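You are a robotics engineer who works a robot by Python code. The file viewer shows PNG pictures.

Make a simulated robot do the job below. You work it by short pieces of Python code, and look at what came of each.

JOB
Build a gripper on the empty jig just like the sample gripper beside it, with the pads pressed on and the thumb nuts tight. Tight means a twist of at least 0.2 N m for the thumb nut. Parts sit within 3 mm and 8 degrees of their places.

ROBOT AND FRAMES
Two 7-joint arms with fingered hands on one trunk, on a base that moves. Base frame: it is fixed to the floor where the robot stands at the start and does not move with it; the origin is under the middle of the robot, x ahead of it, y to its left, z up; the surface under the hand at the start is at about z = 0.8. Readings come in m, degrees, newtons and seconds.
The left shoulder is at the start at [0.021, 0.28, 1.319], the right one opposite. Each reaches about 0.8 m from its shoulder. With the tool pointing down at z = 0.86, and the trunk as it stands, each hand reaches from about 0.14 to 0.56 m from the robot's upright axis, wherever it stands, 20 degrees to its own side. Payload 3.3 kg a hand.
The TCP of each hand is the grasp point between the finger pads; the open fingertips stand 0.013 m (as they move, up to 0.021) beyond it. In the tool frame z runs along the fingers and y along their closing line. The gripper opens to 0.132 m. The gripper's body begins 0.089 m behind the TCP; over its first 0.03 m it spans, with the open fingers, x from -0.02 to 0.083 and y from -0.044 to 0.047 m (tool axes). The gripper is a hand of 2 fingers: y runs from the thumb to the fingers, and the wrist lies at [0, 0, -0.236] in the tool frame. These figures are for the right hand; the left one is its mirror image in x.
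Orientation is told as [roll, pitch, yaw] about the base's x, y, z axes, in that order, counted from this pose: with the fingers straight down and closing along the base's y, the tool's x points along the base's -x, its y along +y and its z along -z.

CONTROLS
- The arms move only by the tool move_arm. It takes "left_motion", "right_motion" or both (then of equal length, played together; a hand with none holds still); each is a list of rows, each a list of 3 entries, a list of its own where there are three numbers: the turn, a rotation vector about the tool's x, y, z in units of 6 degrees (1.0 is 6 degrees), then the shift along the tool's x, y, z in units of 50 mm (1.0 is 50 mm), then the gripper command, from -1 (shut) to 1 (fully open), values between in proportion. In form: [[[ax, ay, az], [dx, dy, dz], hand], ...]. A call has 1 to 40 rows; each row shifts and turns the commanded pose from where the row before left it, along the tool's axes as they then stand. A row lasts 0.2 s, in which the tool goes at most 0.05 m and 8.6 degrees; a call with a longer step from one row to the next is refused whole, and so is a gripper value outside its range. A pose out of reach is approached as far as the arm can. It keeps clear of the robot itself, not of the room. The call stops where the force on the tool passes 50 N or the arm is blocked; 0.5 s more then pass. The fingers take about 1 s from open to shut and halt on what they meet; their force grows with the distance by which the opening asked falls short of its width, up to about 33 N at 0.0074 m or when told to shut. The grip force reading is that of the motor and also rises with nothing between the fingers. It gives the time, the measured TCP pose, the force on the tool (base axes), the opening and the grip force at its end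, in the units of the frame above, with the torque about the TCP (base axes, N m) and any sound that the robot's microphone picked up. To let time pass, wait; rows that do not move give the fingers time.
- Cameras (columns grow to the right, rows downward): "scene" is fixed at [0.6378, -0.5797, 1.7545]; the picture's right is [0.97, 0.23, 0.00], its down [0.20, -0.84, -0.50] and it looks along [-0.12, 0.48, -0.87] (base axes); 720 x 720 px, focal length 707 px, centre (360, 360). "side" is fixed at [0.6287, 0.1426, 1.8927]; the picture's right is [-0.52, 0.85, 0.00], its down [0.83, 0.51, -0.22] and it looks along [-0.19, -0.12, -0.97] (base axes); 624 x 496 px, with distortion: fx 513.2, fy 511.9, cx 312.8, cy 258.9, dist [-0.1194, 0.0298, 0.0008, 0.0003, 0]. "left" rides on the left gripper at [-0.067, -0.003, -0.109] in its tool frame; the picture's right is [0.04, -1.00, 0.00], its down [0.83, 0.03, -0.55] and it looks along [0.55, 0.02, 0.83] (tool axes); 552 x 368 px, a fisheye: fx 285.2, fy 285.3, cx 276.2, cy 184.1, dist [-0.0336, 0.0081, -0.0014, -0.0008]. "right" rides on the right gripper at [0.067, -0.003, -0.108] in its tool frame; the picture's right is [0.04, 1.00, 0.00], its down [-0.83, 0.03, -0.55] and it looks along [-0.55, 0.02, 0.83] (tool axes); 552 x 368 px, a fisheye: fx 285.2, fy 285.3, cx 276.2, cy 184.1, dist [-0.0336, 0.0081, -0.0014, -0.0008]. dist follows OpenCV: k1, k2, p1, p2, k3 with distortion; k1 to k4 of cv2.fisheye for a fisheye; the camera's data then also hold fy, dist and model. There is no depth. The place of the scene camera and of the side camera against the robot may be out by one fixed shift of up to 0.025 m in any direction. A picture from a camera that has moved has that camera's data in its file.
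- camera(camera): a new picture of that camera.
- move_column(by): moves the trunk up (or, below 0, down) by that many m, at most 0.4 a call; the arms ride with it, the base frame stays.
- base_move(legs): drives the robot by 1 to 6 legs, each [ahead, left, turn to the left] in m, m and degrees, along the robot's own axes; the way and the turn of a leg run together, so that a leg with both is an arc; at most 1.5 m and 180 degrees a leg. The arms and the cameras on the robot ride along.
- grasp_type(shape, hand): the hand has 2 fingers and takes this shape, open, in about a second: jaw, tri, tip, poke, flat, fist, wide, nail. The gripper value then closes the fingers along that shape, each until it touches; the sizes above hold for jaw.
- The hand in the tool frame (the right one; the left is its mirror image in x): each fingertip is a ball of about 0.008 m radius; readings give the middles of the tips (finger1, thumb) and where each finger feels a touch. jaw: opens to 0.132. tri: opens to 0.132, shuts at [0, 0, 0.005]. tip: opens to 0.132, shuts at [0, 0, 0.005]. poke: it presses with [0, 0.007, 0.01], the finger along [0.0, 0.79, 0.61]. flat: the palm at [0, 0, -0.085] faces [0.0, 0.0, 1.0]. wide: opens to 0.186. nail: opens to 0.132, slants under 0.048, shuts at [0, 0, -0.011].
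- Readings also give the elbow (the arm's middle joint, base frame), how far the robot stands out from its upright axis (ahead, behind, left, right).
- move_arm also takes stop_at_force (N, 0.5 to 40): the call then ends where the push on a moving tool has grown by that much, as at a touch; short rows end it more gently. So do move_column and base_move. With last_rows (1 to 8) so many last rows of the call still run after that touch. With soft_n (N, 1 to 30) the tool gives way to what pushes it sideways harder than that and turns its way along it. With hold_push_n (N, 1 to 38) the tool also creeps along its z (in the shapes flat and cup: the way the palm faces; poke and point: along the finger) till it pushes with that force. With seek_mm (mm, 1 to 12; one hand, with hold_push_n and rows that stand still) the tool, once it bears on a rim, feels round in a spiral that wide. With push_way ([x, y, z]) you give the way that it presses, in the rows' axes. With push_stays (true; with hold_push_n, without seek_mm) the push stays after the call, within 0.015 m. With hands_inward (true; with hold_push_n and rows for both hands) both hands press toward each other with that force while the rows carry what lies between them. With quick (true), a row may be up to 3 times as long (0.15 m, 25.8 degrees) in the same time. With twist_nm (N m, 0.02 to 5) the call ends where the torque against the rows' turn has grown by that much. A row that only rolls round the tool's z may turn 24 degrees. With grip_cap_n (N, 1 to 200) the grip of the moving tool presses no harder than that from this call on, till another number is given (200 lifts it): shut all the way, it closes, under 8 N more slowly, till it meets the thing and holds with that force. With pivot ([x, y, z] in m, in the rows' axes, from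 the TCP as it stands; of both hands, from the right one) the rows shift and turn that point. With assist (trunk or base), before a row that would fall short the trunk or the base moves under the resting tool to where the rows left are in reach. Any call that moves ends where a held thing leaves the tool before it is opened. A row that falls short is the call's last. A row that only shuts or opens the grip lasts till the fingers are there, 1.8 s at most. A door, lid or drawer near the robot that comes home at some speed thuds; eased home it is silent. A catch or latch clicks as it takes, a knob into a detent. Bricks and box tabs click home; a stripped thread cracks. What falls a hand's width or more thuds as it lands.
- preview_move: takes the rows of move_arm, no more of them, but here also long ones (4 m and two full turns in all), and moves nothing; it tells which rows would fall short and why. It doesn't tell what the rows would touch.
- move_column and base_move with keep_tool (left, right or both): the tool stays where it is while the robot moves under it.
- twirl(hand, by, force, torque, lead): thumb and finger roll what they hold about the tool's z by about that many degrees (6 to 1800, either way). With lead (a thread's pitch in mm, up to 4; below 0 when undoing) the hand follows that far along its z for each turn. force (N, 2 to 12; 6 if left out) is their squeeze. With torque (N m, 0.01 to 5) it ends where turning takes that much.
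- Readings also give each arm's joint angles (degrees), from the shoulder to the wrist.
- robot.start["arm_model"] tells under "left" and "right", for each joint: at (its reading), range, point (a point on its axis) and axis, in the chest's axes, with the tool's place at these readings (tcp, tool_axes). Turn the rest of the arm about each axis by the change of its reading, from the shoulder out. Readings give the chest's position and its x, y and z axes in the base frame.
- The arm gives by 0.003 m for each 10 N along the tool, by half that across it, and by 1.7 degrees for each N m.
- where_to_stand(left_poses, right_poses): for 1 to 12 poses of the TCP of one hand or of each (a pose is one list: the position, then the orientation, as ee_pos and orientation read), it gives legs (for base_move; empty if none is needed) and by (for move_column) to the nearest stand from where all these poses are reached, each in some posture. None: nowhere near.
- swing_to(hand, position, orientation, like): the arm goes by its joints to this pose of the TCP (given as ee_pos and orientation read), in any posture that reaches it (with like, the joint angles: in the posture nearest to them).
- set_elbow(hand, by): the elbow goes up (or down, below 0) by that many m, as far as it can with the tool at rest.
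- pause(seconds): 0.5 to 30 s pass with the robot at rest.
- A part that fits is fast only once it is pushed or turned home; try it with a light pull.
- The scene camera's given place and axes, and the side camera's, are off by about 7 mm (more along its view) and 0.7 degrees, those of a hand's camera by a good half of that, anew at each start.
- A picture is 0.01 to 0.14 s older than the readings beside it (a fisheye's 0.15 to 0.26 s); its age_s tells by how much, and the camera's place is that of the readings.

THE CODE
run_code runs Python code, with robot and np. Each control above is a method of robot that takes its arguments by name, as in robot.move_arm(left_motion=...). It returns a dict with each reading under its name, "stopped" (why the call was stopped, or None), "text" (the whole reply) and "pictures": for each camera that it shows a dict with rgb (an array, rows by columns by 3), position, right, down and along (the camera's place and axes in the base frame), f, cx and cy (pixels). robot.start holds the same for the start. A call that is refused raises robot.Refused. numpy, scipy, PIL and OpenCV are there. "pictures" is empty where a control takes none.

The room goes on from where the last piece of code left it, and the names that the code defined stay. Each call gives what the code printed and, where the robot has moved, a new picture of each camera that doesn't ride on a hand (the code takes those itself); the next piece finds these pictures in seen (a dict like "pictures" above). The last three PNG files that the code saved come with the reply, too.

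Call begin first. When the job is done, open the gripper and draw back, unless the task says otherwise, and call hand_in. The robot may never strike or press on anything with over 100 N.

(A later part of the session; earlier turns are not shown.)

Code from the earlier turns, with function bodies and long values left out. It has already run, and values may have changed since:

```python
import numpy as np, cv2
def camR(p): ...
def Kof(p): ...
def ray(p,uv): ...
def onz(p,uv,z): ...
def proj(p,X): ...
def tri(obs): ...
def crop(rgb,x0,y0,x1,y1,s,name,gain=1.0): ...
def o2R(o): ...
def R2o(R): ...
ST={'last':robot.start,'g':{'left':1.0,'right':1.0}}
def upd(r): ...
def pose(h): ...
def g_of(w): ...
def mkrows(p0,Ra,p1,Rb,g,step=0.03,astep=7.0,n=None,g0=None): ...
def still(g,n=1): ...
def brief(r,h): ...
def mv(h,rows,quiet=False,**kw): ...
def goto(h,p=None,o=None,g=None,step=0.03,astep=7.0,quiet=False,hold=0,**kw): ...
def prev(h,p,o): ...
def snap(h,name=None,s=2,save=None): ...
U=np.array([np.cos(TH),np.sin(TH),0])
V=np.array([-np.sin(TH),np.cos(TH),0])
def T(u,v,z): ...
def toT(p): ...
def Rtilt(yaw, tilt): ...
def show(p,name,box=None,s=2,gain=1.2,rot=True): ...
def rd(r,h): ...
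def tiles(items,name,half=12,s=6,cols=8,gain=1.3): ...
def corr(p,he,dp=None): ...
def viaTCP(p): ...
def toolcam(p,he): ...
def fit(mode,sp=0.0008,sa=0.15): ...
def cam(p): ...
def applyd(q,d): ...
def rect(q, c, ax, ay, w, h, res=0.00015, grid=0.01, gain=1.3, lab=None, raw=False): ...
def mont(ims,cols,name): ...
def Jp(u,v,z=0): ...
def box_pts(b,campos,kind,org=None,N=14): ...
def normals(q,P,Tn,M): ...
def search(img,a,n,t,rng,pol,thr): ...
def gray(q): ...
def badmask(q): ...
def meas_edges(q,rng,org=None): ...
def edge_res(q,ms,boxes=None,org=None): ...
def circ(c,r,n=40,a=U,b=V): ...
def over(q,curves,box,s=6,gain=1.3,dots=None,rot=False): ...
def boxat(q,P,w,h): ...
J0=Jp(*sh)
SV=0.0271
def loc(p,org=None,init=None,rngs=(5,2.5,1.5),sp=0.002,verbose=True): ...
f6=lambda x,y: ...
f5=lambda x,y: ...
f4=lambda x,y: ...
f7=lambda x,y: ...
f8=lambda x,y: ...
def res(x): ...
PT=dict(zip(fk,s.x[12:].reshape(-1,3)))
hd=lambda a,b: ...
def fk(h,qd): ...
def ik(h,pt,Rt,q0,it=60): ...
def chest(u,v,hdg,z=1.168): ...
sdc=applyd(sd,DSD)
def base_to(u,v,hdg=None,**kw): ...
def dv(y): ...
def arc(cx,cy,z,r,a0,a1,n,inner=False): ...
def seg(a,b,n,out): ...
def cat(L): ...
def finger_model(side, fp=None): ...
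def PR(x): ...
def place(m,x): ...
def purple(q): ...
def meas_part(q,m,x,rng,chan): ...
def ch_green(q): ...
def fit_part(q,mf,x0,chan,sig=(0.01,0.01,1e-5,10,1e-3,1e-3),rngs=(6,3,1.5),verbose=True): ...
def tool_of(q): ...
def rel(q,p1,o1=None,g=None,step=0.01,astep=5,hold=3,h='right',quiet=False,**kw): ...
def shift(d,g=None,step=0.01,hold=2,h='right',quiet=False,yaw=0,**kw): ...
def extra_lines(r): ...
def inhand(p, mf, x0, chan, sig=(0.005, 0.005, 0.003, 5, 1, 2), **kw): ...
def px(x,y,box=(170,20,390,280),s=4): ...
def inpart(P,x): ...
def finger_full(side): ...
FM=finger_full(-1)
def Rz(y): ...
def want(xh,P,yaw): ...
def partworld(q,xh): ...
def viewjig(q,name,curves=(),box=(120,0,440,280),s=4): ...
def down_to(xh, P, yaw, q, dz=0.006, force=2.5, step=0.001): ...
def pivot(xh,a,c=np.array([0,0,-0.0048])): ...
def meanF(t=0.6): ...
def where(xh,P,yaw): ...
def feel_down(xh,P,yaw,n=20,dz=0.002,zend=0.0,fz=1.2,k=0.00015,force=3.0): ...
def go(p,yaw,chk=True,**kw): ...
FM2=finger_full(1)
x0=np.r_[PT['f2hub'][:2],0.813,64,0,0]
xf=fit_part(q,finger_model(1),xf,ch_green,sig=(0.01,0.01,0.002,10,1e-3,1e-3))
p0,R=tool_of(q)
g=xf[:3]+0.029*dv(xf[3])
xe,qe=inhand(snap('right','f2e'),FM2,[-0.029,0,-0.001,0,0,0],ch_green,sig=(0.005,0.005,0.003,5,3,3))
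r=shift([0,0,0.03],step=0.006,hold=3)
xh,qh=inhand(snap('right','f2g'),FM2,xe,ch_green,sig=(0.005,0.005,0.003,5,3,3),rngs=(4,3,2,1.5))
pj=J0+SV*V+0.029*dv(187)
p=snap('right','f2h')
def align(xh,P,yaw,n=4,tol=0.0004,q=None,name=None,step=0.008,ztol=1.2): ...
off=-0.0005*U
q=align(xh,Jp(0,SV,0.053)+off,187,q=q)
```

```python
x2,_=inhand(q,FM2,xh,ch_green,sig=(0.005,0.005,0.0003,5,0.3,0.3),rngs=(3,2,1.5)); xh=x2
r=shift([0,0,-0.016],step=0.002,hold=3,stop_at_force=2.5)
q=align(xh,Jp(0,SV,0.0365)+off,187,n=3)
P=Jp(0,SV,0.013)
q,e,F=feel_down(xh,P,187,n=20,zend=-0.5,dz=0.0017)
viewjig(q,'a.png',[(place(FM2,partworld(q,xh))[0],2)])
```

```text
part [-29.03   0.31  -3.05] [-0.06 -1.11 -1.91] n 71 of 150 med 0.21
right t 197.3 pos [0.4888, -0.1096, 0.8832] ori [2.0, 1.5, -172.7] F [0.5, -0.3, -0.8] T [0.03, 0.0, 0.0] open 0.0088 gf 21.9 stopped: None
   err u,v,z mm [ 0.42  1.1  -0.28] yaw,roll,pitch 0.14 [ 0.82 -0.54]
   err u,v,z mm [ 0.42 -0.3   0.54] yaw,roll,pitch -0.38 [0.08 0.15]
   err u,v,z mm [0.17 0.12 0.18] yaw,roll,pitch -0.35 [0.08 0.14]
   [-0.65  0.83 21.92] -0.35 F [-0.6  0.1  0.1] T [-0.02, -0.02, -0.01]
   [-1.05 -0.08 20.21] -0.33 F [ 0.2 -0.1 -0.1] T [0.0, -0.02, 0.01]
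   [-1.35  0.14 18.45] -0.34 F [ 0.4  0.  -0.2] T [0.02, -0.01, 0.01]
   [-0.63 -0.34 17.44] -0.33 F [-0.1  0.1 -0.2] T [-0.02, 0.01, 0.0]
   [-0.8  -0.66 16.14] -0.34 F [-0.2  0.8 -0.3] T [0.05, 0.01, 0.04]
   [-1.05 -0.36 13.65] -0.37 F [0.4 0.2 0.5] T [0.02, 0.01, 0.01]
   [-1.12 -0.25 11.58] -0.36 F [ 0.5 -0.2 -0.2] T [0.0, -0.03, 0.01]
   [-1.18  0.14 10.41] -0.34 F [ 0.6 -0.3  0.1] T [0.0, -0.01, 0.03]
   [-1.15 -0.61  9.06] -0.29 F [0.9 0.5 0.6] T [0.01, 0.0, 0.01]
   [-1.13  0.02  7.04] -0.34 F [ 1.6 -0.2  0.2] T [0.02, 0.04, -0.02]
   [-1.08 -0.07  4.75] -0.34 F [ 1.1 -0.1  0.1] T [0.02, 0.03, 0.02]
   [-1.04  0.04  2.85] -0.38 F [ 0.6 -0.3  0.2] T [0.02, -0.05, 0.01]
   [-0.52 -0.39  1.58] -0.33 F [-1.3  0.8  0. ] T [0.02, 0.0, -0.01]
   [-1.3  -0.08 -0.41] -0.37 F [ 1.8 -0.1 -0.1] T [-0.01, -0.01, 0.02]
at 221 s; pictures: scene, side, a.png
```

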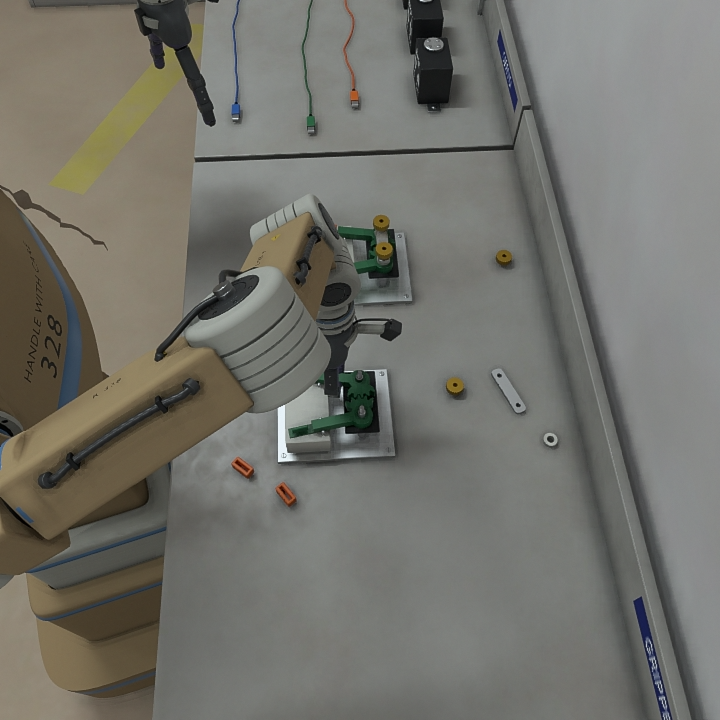

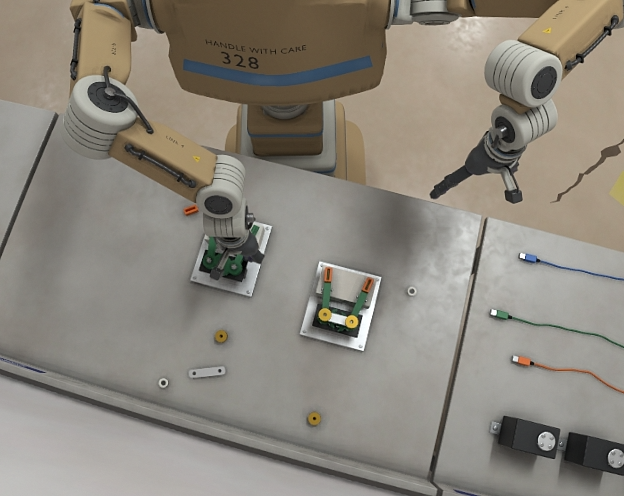

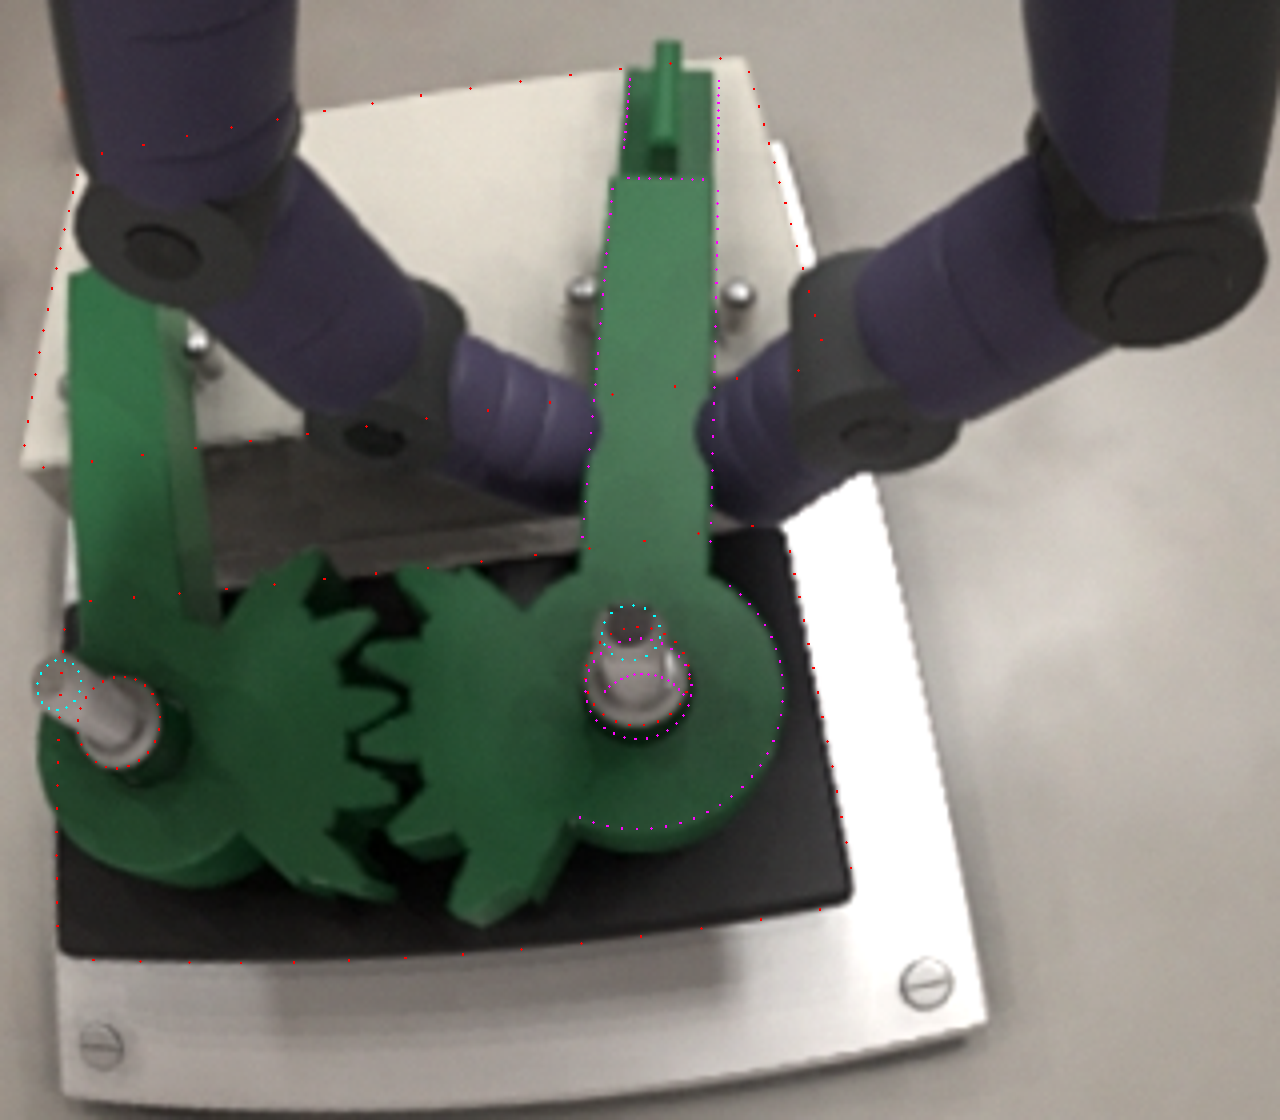

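```python
r=shift(0.0003*U+[0,0,-0.003],step=0.0005,hold=1,stop_at_force=2.5); F,r=meanF(); q,e,dy=where(xh,P,187); print(e,F)
r=mv('right',still(g_of(0.018),2)+still(g_of(0.026),3)); extra_lines(r)
shift([0,0,0.05],step=0.006,hold=4)
p=snap('right','f2j'); q=loc(p,init=ST['d'],sp=0.004); ws=[]
for s_,M_,y_ in ((-1,FM,207),(1,FM2,187)):
    w=fit_part(q,M_,np.r_[Jp(0,s_*SV,0.013),y_,0,0],ch_green,sig=(0.005,0.005,0.0005,5,0.01,0.01),rngs=(3,2,1.5)); print(toT(w[:3]-Jp(0,s_*SV,0.013))*1000,w[3]); ws.append((place(M_,w)[0],2))
viewjig(q,'a.png',ws,box=(170,0,450,240))
```

```text
right t 221.9 pos [0.4889, -0.1103, 0.8594] ori [1.1, 2.1, -173.1] F [0.9, 1.2, 1.3] T [0.03, 0.02, 0.04] open 0.0097 gf 22.1 stopped: stopped in row 4 (right hand): the force on the tool changed by as much as was asked; the commanded pose now lies on the row's line, as far along as the tool got
[-1.1626 -0.3892 -0.8017] [0.54 1.66 0.78]
right t 224.2 pos [0.4891, -0.1115, 0.8578] ori [1.1, 2.1, -173.2] F [0.0, 1.0, 0.2] T [-0.01, -0.01, -0.04] open 0.0277 gf 0.0 stopped: None
   | right_mean force: [0.08, 0.31, 0.86]
   | right_fingertips: [[-0.0007, 0.0211, 0.0055], [-0.0004, -0.0218, 0.0041]]
right t 226.9 pos [0.4871, -0.1122, 0.9125] ori [1.1, 2.1, -173.2] F [-0.7, 0.3, 0.1] T [0.04, 0.0, -0.02] open 0.0277 gf 0.0 stopped: None
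loc d mm [ 0.85  1.2  -0.95] deg [ 0.    0.03 -0.04] n 68 inl 67 med 0.07
part [ 534.54 -159.15  858.3 ] [206.6  -0.   -0. ] n 75 of 150 med 0.27
[0.2637 0.1519 0.8006] 206.60214513738075
part [ 517.81 -108.27  856.92] [187.09   0.     0.  ] n 97 of 150 med 0.21
[-0.8591 -0.5069 -0.5801] 187.08595133160617
at 227 s; pictures: scene, side, a.png
```

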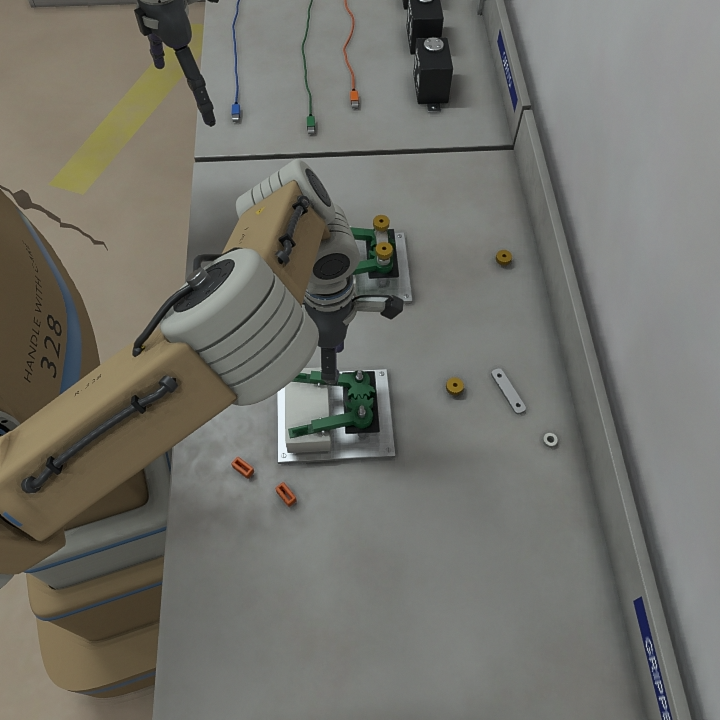

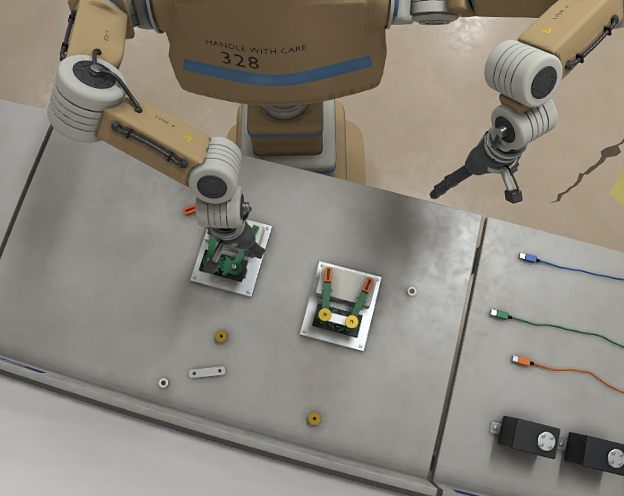

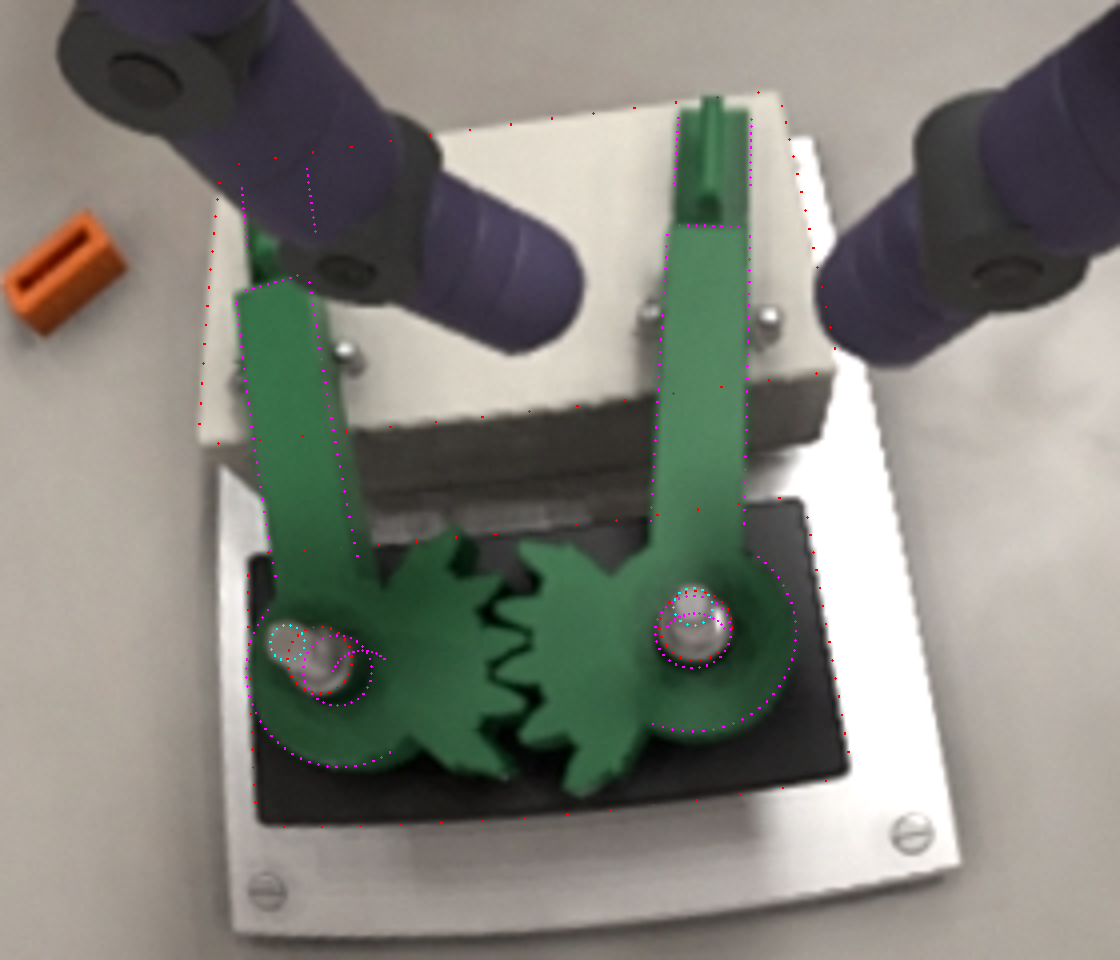

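```python
go(T(0.47,-0.33,0.96),110)
go(T(0.46,-0.55,0.96),10)
r=base_to(0.03,-0.29,66); brief(r,'right')
for z in (0.86,0.80):
    print(prev('right',T(0.732,-0.339,z),[0,0,17]).split('\n')[0]); print(prev('right',T(0.732,-0.339,z),[0,0,40]).split('\n')[0])
print(toT(onz(sdc,[(60,170+680/3-0),(200,170+(680+ (200-60)*3*0.3)/3)],0.0)))
```

```text
right t 229.6 pos [0.5485, -0.1765, 0.957] ori [-0.1, 0.2, 110.0] F [0.0, 0.7, 0.9] T [-0.01, 0.01, -0.01] open 0.0277 gf 0.0 stopped: None
   joints [121.0, 13.2, -117.3, 88.0, -71.1, 28.6, -5.0]
right t 233.6 pos [0.6012, -0.3931, 0.9607] ori [0.3, 0.4, 10.3] F [0.1, -0.2, 0.1] T [-0.03, 0.03, 0.0] open 0.0277 gf 0.1 stopped: None
   joints [133.5, 51.6, -127.4, 110.1, -78.7, 22.2, 74.4]
base [ 0.0289 -0.2856] 65.5 stopped None
right t 236.1 pos [0.6085, -0.0929, 0.9598] ori [0.2, 0.4, 43.7] F [-0.2, 0.9, 0.0] T [0.0, 0.01, 0.0] open 0.0277 gf 0.0 stopped: None
every row is in reach
every row is in reach
every row is in reach
every row is in reach
[[ 0.9626 -0.9166  0.    ]
 [ 0.9584 -0.3689  0.    ]]
at 236 s; pictures: scene, side
```

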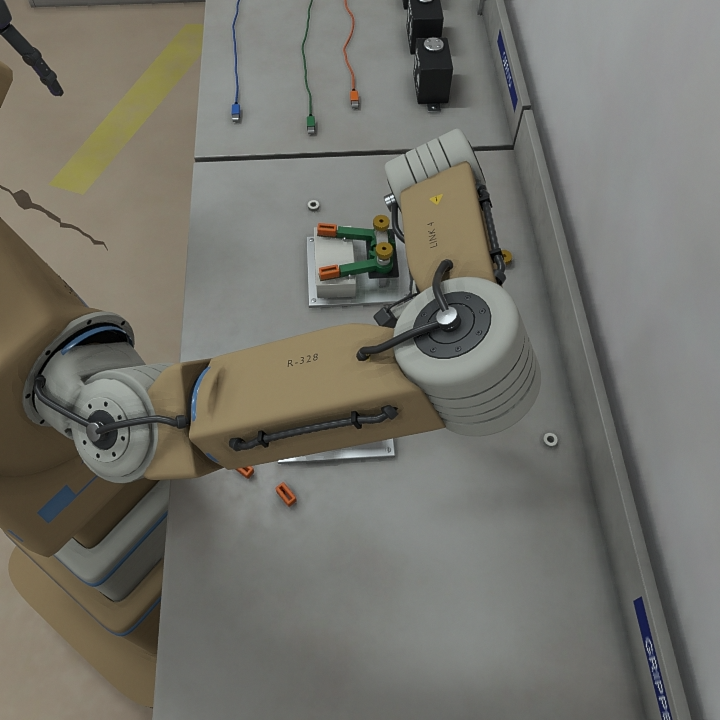

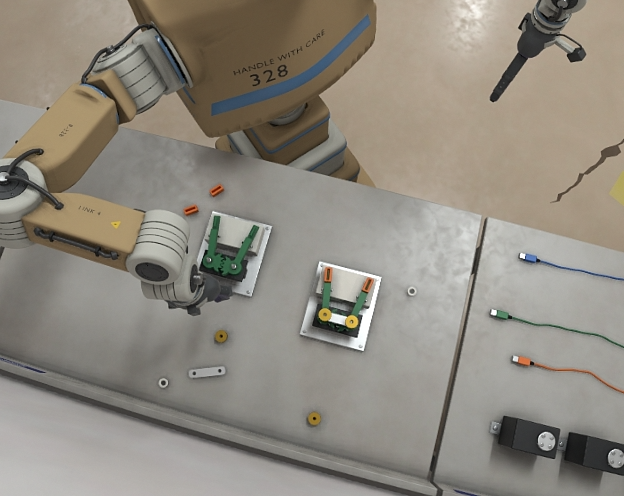

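```python
upd(robot.grasp_type(shape='nail',hand='right')); r=mv('right',still(g_of(0.032),6)); extra_lines(r)
go(T(0.69,-0.339,0.87),17,step=0.02,hold=3,stop_at_force=None) if False else go(T(0.69,-0.339,0.87),17,step=0.02,hold=3)
p=snap('right','sa0'); q=cam(p); print(proj(q,PT['spA']))
show(p,'a.png')
rect(q,np.r_[PT['spA'][:2],0.809],-V,-U,0.05,0.05,0.00007,grid=0.005).save('b.png')
```

```text
right t 240.1 pos [0.6085, -0.0934, 0.96] ori [0.2, 0.4, 43.6] F [0.3, 0.1, 0.4] T [-0.02, 0.01, 0.02] open 0.033 gf 0.1 stopped: None
   | right_mean force: [0.05, 0.03, -0.06]
   | right_fingertips: [[0.0002, 0.0245, -0.0109], [0.0001, -0.025, -0.0119]]
right t 243.4 pos [0.7591, -0.1232, 0.8712] ori [-0.1, -0.1, 17.0] F [-0.6, 0.1, -0.3] T [0.01, -0.02, 0.0] open 0.033 gf 0.1 stopped: None
   joints [117.5, 57.2, -134.6, 75.7, -71.2, 18.5, 64.8]
[274.2449 175.5684]
at 243 s; pictures: scene, side, a.png, b.png
```

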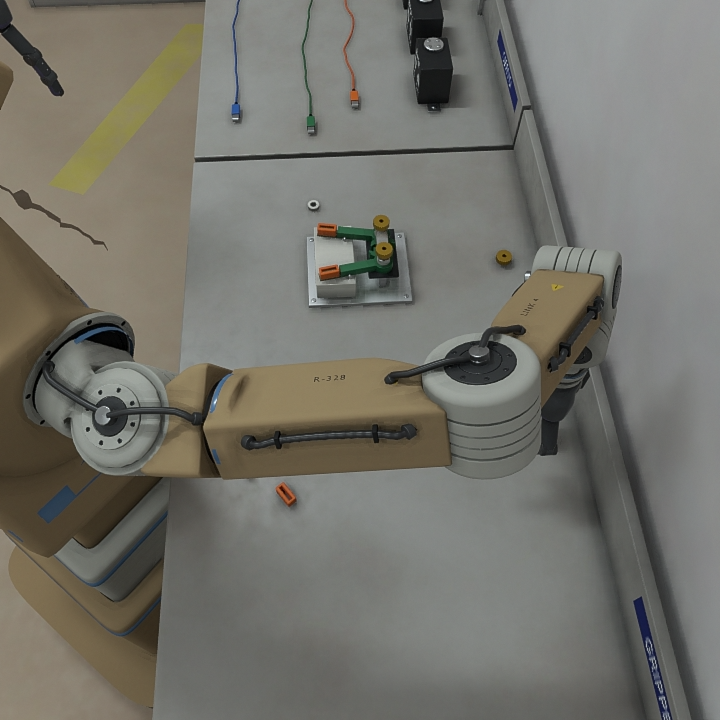

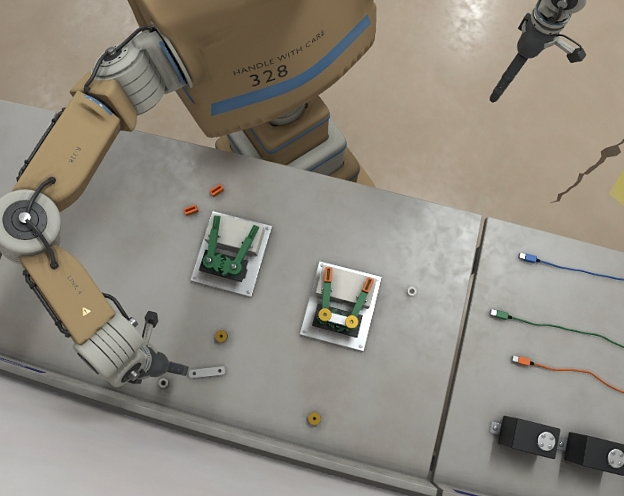

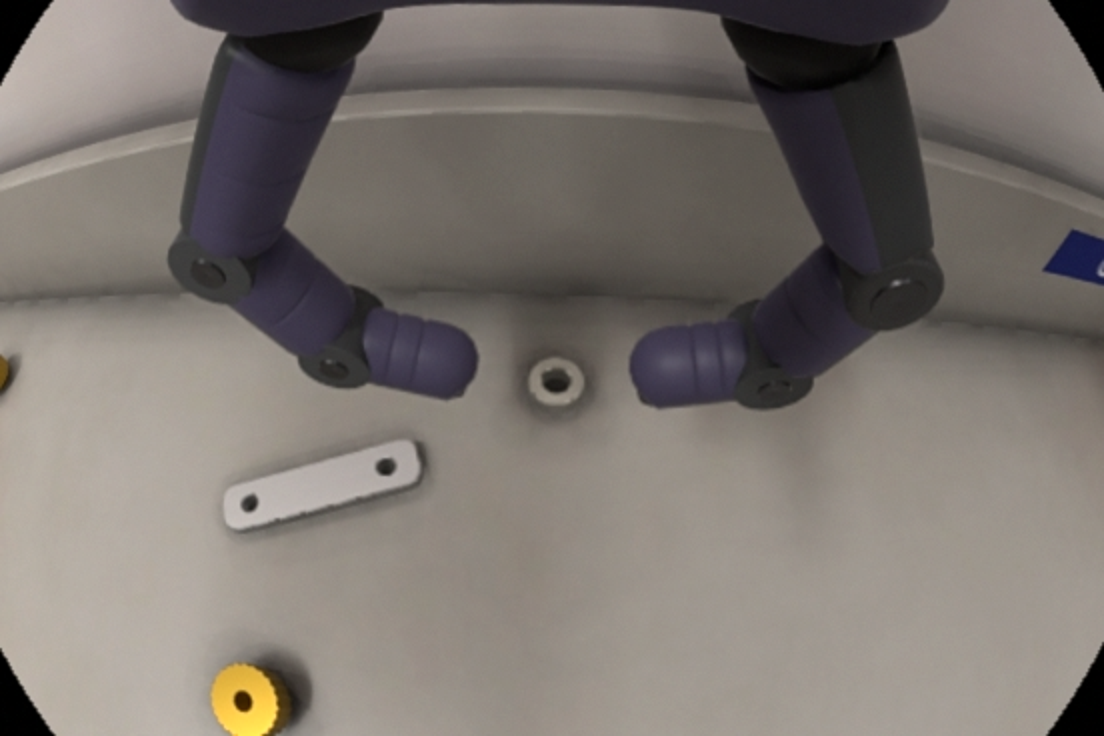

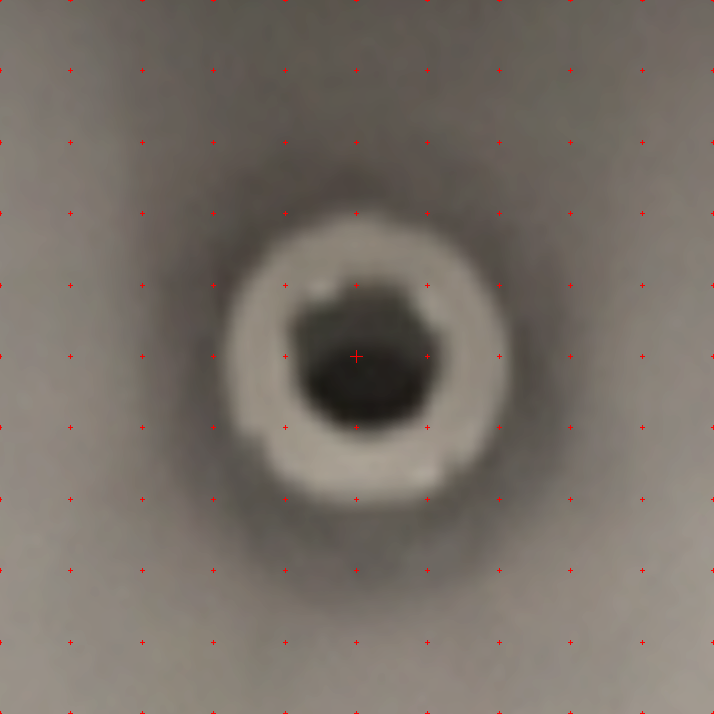

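```python
RING=cat([arc(0,0,0,0.010,0,351,40),arc(0,0,0,0.0054,0,348,30,True)])
def ch_white(q): a=gray(q); return (a,-1,3),(a,-1,3)
SH=0.008
xs=fit_part(q,RING,np.r_[PT['spA'][:2],0.80+SH,0,0,0],ch_white,sig=(0.01,0.01,1e-5,1e-3,1e-3,1e-3),rngs=(4,2,1.5))
g=xs[:3].copy(); g[2]=0.83
print(prev('right',g-[0,0,0.03],[0,0,17]).split('\n')[0])
rel(q,g,[0,0,17],step=0.008,hold=4,stop_at_force=6)
p=snap('right','sa1'); q=cam(p)
xs=fit_part(q,RING,xs,ch_white,sig=(0.01,0.01,1e-5,1e-3,1e-3,1e-3),rngs=(5,2,1.5)); p0,R=tool_of(q); print(toT(xs[:3]-p0)*1000, ST['last']['right_fingertips'],ST['last']['right_joint angles'])
over(q,[place(RING,xs)[0]],(200,100,360,220),7,rot=True,gain=1.6).save('a.png')
```

```text
part [ 799.71 -110.77  808.  ] [-0.  0.  0.] n 66 of 70 med 0.25
every row is in reach
right t 246.8 pos [0.8014, -0.1091, 0.8268] ori [-0.1, -0.1, 17.0] F [0.2, -0.1, 0.2] T [0.03, 0.02, -0.01] open 0.033 gf 0.0 stopped: None
part [ 800.52 -111.73  808.  ] [-0. -0.  0.] n 65 of 70 med 0.28
[ -0.4854  -3.4821 -19.7948] [[0.0002, 0.0245, -0.0109], [0.0001, -0.025, -0.0119]] [102.6, 49.2, -131.7, 51.7, -66.6, 25.7, 53.8]
at 247 s; pictures: scene, side, a.png
```

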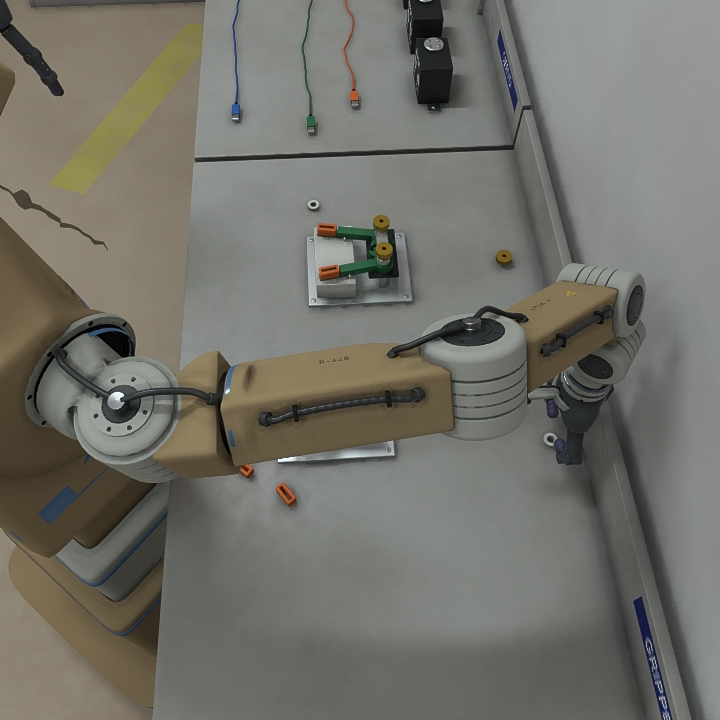

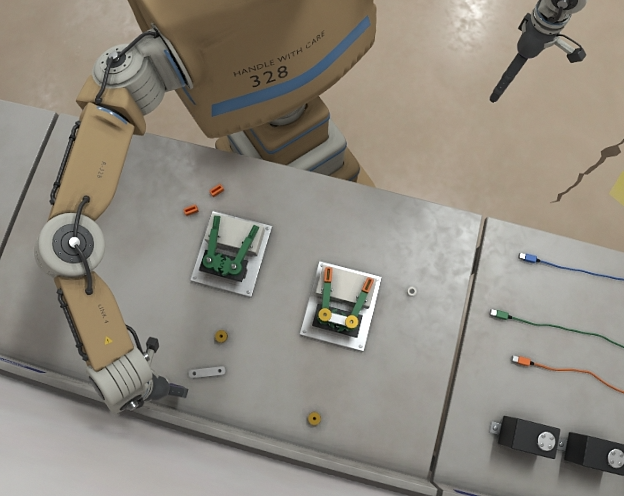

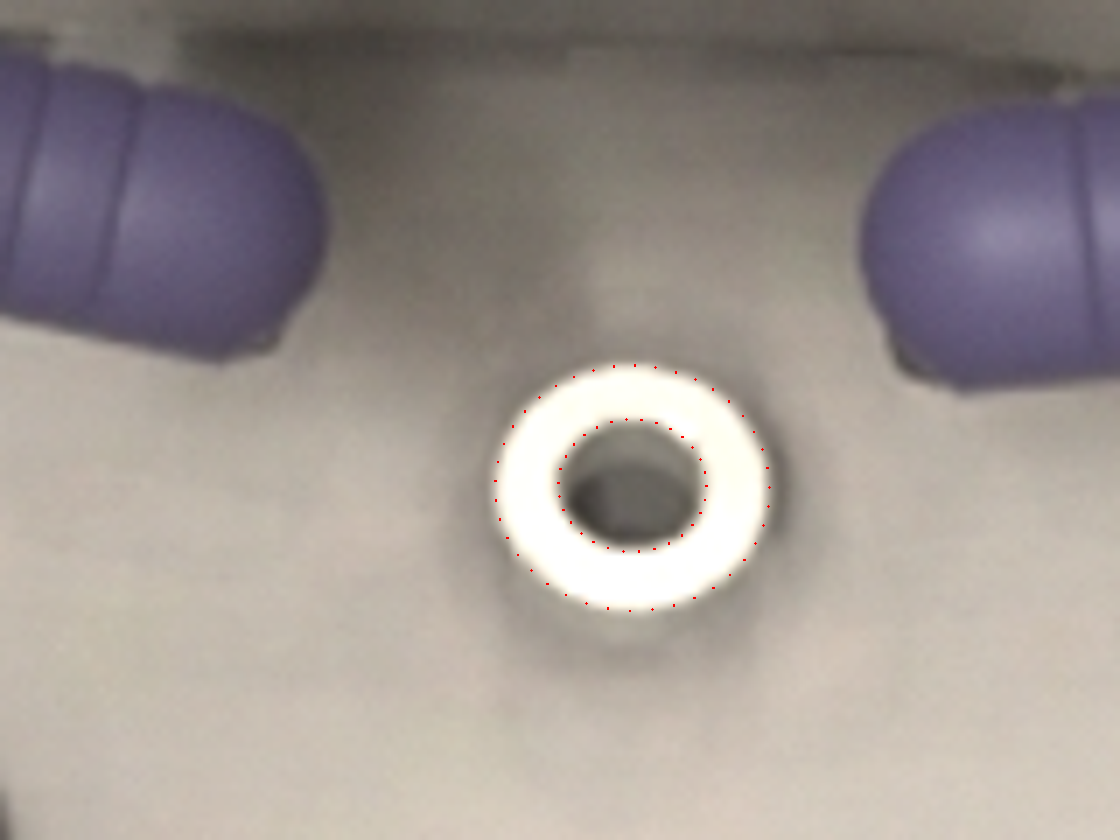

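```python
def centre_on(mf,x,chan,z,sig=(0.01,0.01,1e-5,1e-3,1e-3,1e-3),n=3,tol=0.0006,offs=np.zeros(3),yaw=None):
    for i in range(n+1):
        q=cam(snap('right')); x=fit_part(q,mf,x,chan,sig=sig,rngs=(5,2,1.5),verbose=False); p0,R=tool_of(q)
        tgt=np.r_[x[:2],z]+PR(x)@offs; d=tgt-p0; print('   to go',(toT(d)*1000).round(2),'yaw',x[3].round(1))
        if i==n or (np.hypot(*d[:2])<tol and abs(d[2])<0.0015): return x,q
        if np.linalg.norm(d)<0.002: d*=0.6
        r=rel(q,p0+d,None if (yaw is None or i>0) else [0,0,x[3]+yaw],step=0.005,hold=4,quiet=True)
xs,q=centre_on(RING,xs,ch_white,0.812)
r=mv('right',still(ST['g']['right'],8),hold_push_n=3); extra_lines(r)
xr,qr=inhand(snap('right','sa2'),RING,[0,0,0.010,0,0,0],ch_white,sig=(0.005,0.005,1e-5,1e-3,1e-3,1e-3))
over(qr,[place(RING,xr)[0]],(200,130,360,250),7,rot=True,gain=1.6).save('a.png')
```

```text
to go [ -0.48  -3.48 -15.79] yaw -0.0
   to go [ 1.88  1.04 -1.18] yaw -0.0
   to go [-0.54 -0.    0.23] yaw -0.0
right t 251.6 pos [0.7997, -0.1126, 0.8039] ori [-0.1, 0.0, 17.1] F [1.0, 0.1, -0.9] T [0.0, 0.01, 0.0] open 0.033 gf 0.1 stopped: None
   | right_mean force: [-0.24, -0.03, -0.09]
   | right_fingertips: [[0.0002, 0.0245, -0.0109], [0.0001, -0.025, -0.0119]]
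part [-3.66 -0.61 10.  ] [-0.  0. -0.] n 15 of 70 med 0.56
at 252 s; pictures: scene, side, a.png
```

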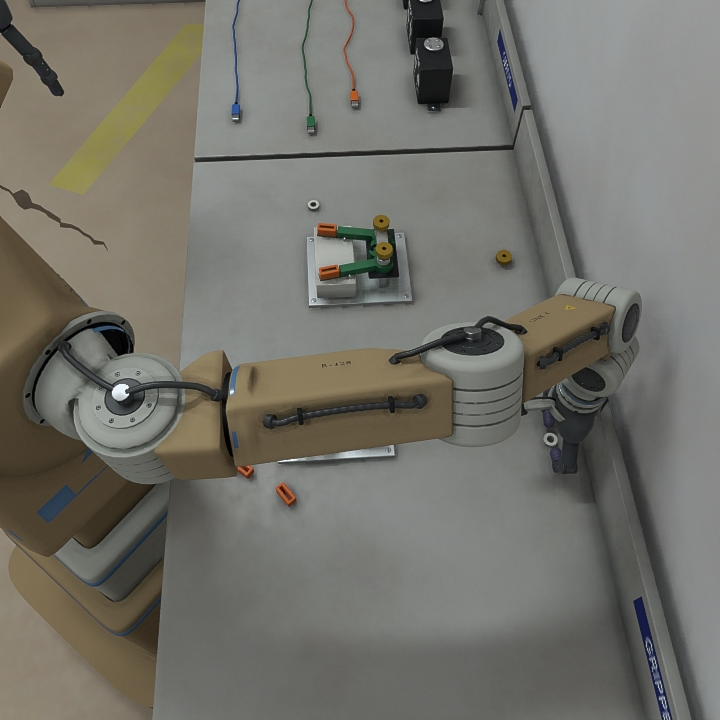

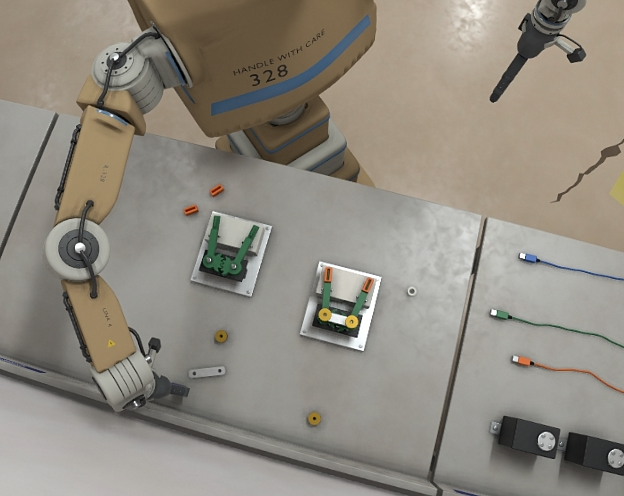

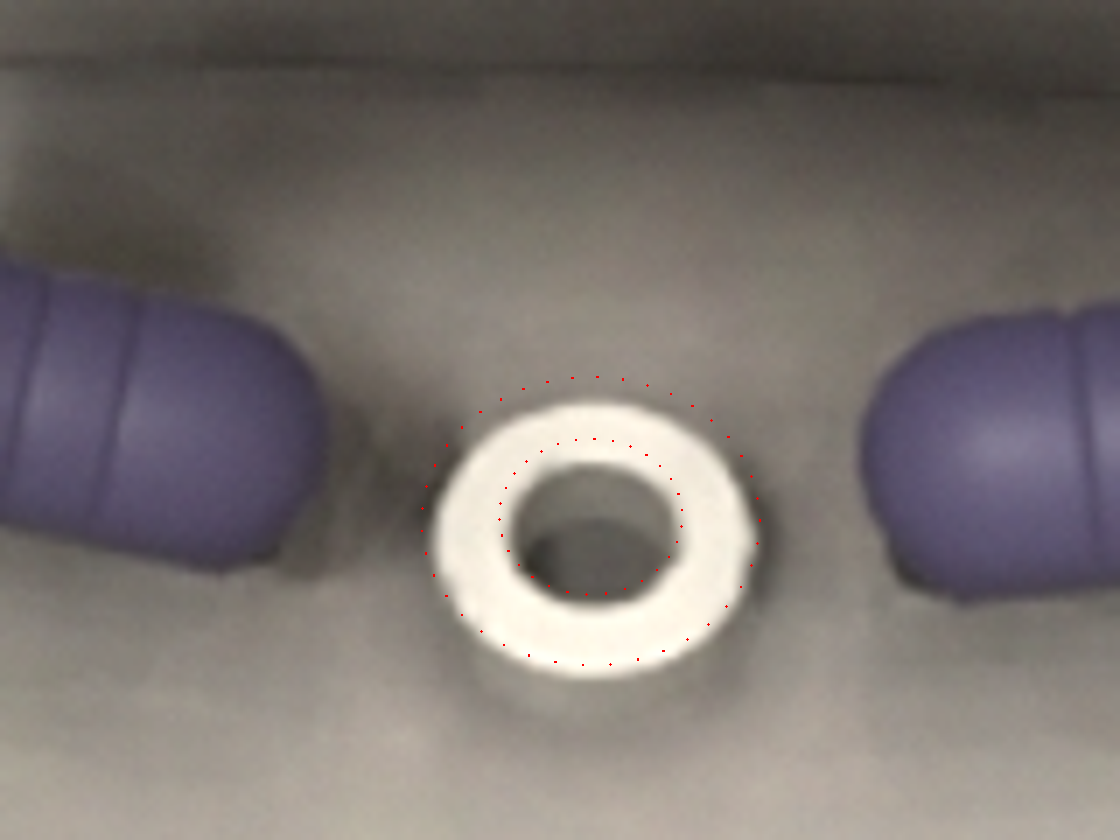

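```python
r=mv('right',still(ST['g']['right'],12),hold_push_n=3); extra_lines(r)
p=snap('right','sa2'); q=cam(p); p0,R=tool_of(q); print(p0)
xr,qr=inhand(p,RING,[0,0,0.808-p0[2],0,0,0],ch_white,sig=(0.005,0.005,1e-5,1e-3,1e-3,1e-3))
inhand(p,RING,xr,ch_white,sig=(0.005,0.005,0.005,1e-3,1e-3,1e-3))
over(qr,[place(RING,xr)[0]],(200,130,360,250),7,rot=True,gain=1.6).save('a.png')
```

```text
right t 254.3 pos [0.8012, -0.1127, 0.7978] ori [0.0, 0.0, 17.0] F [0.8, -0.3, 3.3] T [0.01, -0.01, 0.01] open 0.0314 gf 0.0 stopped: None
   | right_mean force: [-0.1, -0.16, 1.3]
   | right_fingertips: [[-0.0002, 0.0227, -0.0109], [-0.0002, -0.0237, -0.0101]]
   | right_touch: [[0.0, 0.0187, -0.0033], [-0.0008, -0.0241, -0.0023]]
[ 0.8005 -0.1131  0.7972]
part [-0.31 -0.01 10.8 ] [-0. -0.  0.] n 66 of 70 med 0.28
part [0.6  0.04 9.38] [-0.  0.  0.] n 66 of 70 med 0.13
at 254 s; pictures: scene, side, a.png
```

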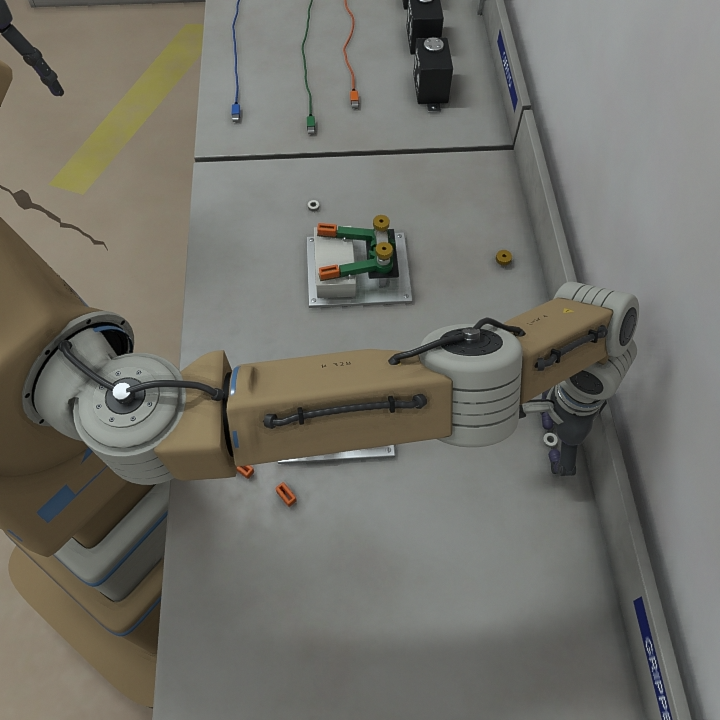

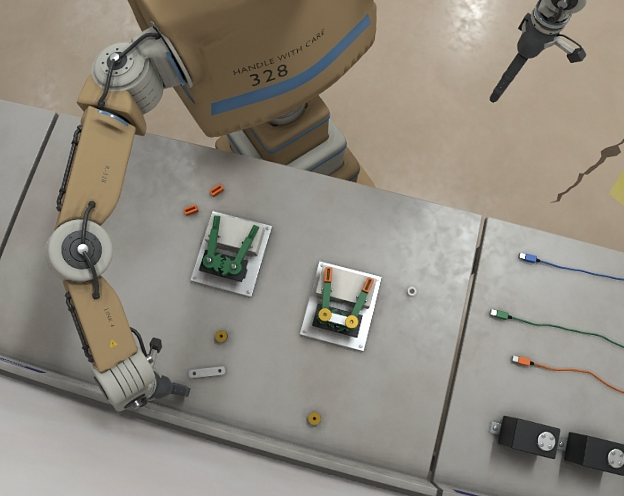

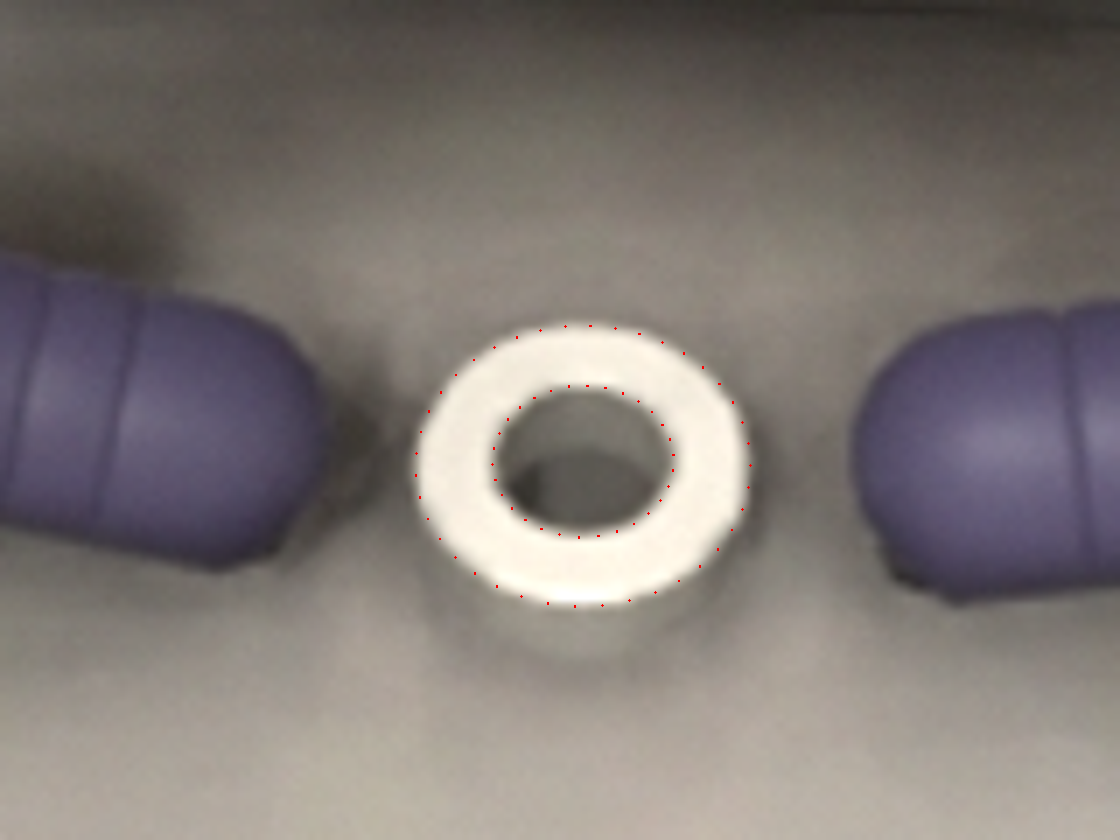

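```python
r=mv('right',still(-1,4),grip_cap_n=5,hold_push_n=3); extra_lines(r)
p1=snap('right','sa3')
r=shift([0,0,0.024],step=0.008,hold=3); extra_lines(r)
p2=snap('right','sa4')
xr2,qr2=inhand(p2,RING,xr,ch_white,sig=(0.005,0.005,0.002,1e-3,10,10))
mont([over(inhand(p1,RING,xr,ch_white)[1],[],(220,140,340,240),6,rot=True,gain=1.4),over(qr2,[place(RING,xr2)[0]],(220,140,340,240),6,rot=True,gain=1.4)],2,'a.png')
```

```text
right t 255.6 pos [0.8004, -0.1112, 0.7959] ori [-0.1, 0.0, 17.0] F [-0.1, 1.0, 1.1] T [-0.02, 0.01, -0.01] open 0.0178 gf 4.5 stopped: None
   | right_mean force: [0.0, -0.47, 2.47]
   | right_fingertips: [[0.0004, 0.015, -0.0129], [0.0005, -0.0186, -0.0115]]
   | right_touch: [[-0.0002, 0.0092, -0.0105], [-0.0003, -0.0133, -0.0091]]
right t 257.6 pos [0.7997, -0.1122, 0.8174] ori [0.0, 0.0, 17.0] F [0.1, 0.8, 0.4] T [0.02, -0.01, 0.03] open 0.0156 gf 3.4 stopped: None
   | right_mean force: [-0.22, -0.01, 0.04]
   | right_fingertips: [[-0.0002, 0.0153, -0.0108], [-0.0004, -0.0182, -0.0111]]
   | right_touch: [[0.0017, 0.009, -0.011], [0.0011, -0.0116, -0.0088]]
part [ 0.44 -1.71  8.91] [-0.    5.21 -0.11] n 53 of 70 med 0.16
part [ 0.47 -1.67 10.18] [-0.02  0.61 -0.03] n 54 of 70 med 0.11
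at 258 s; pictures: scene, side, a.png
```

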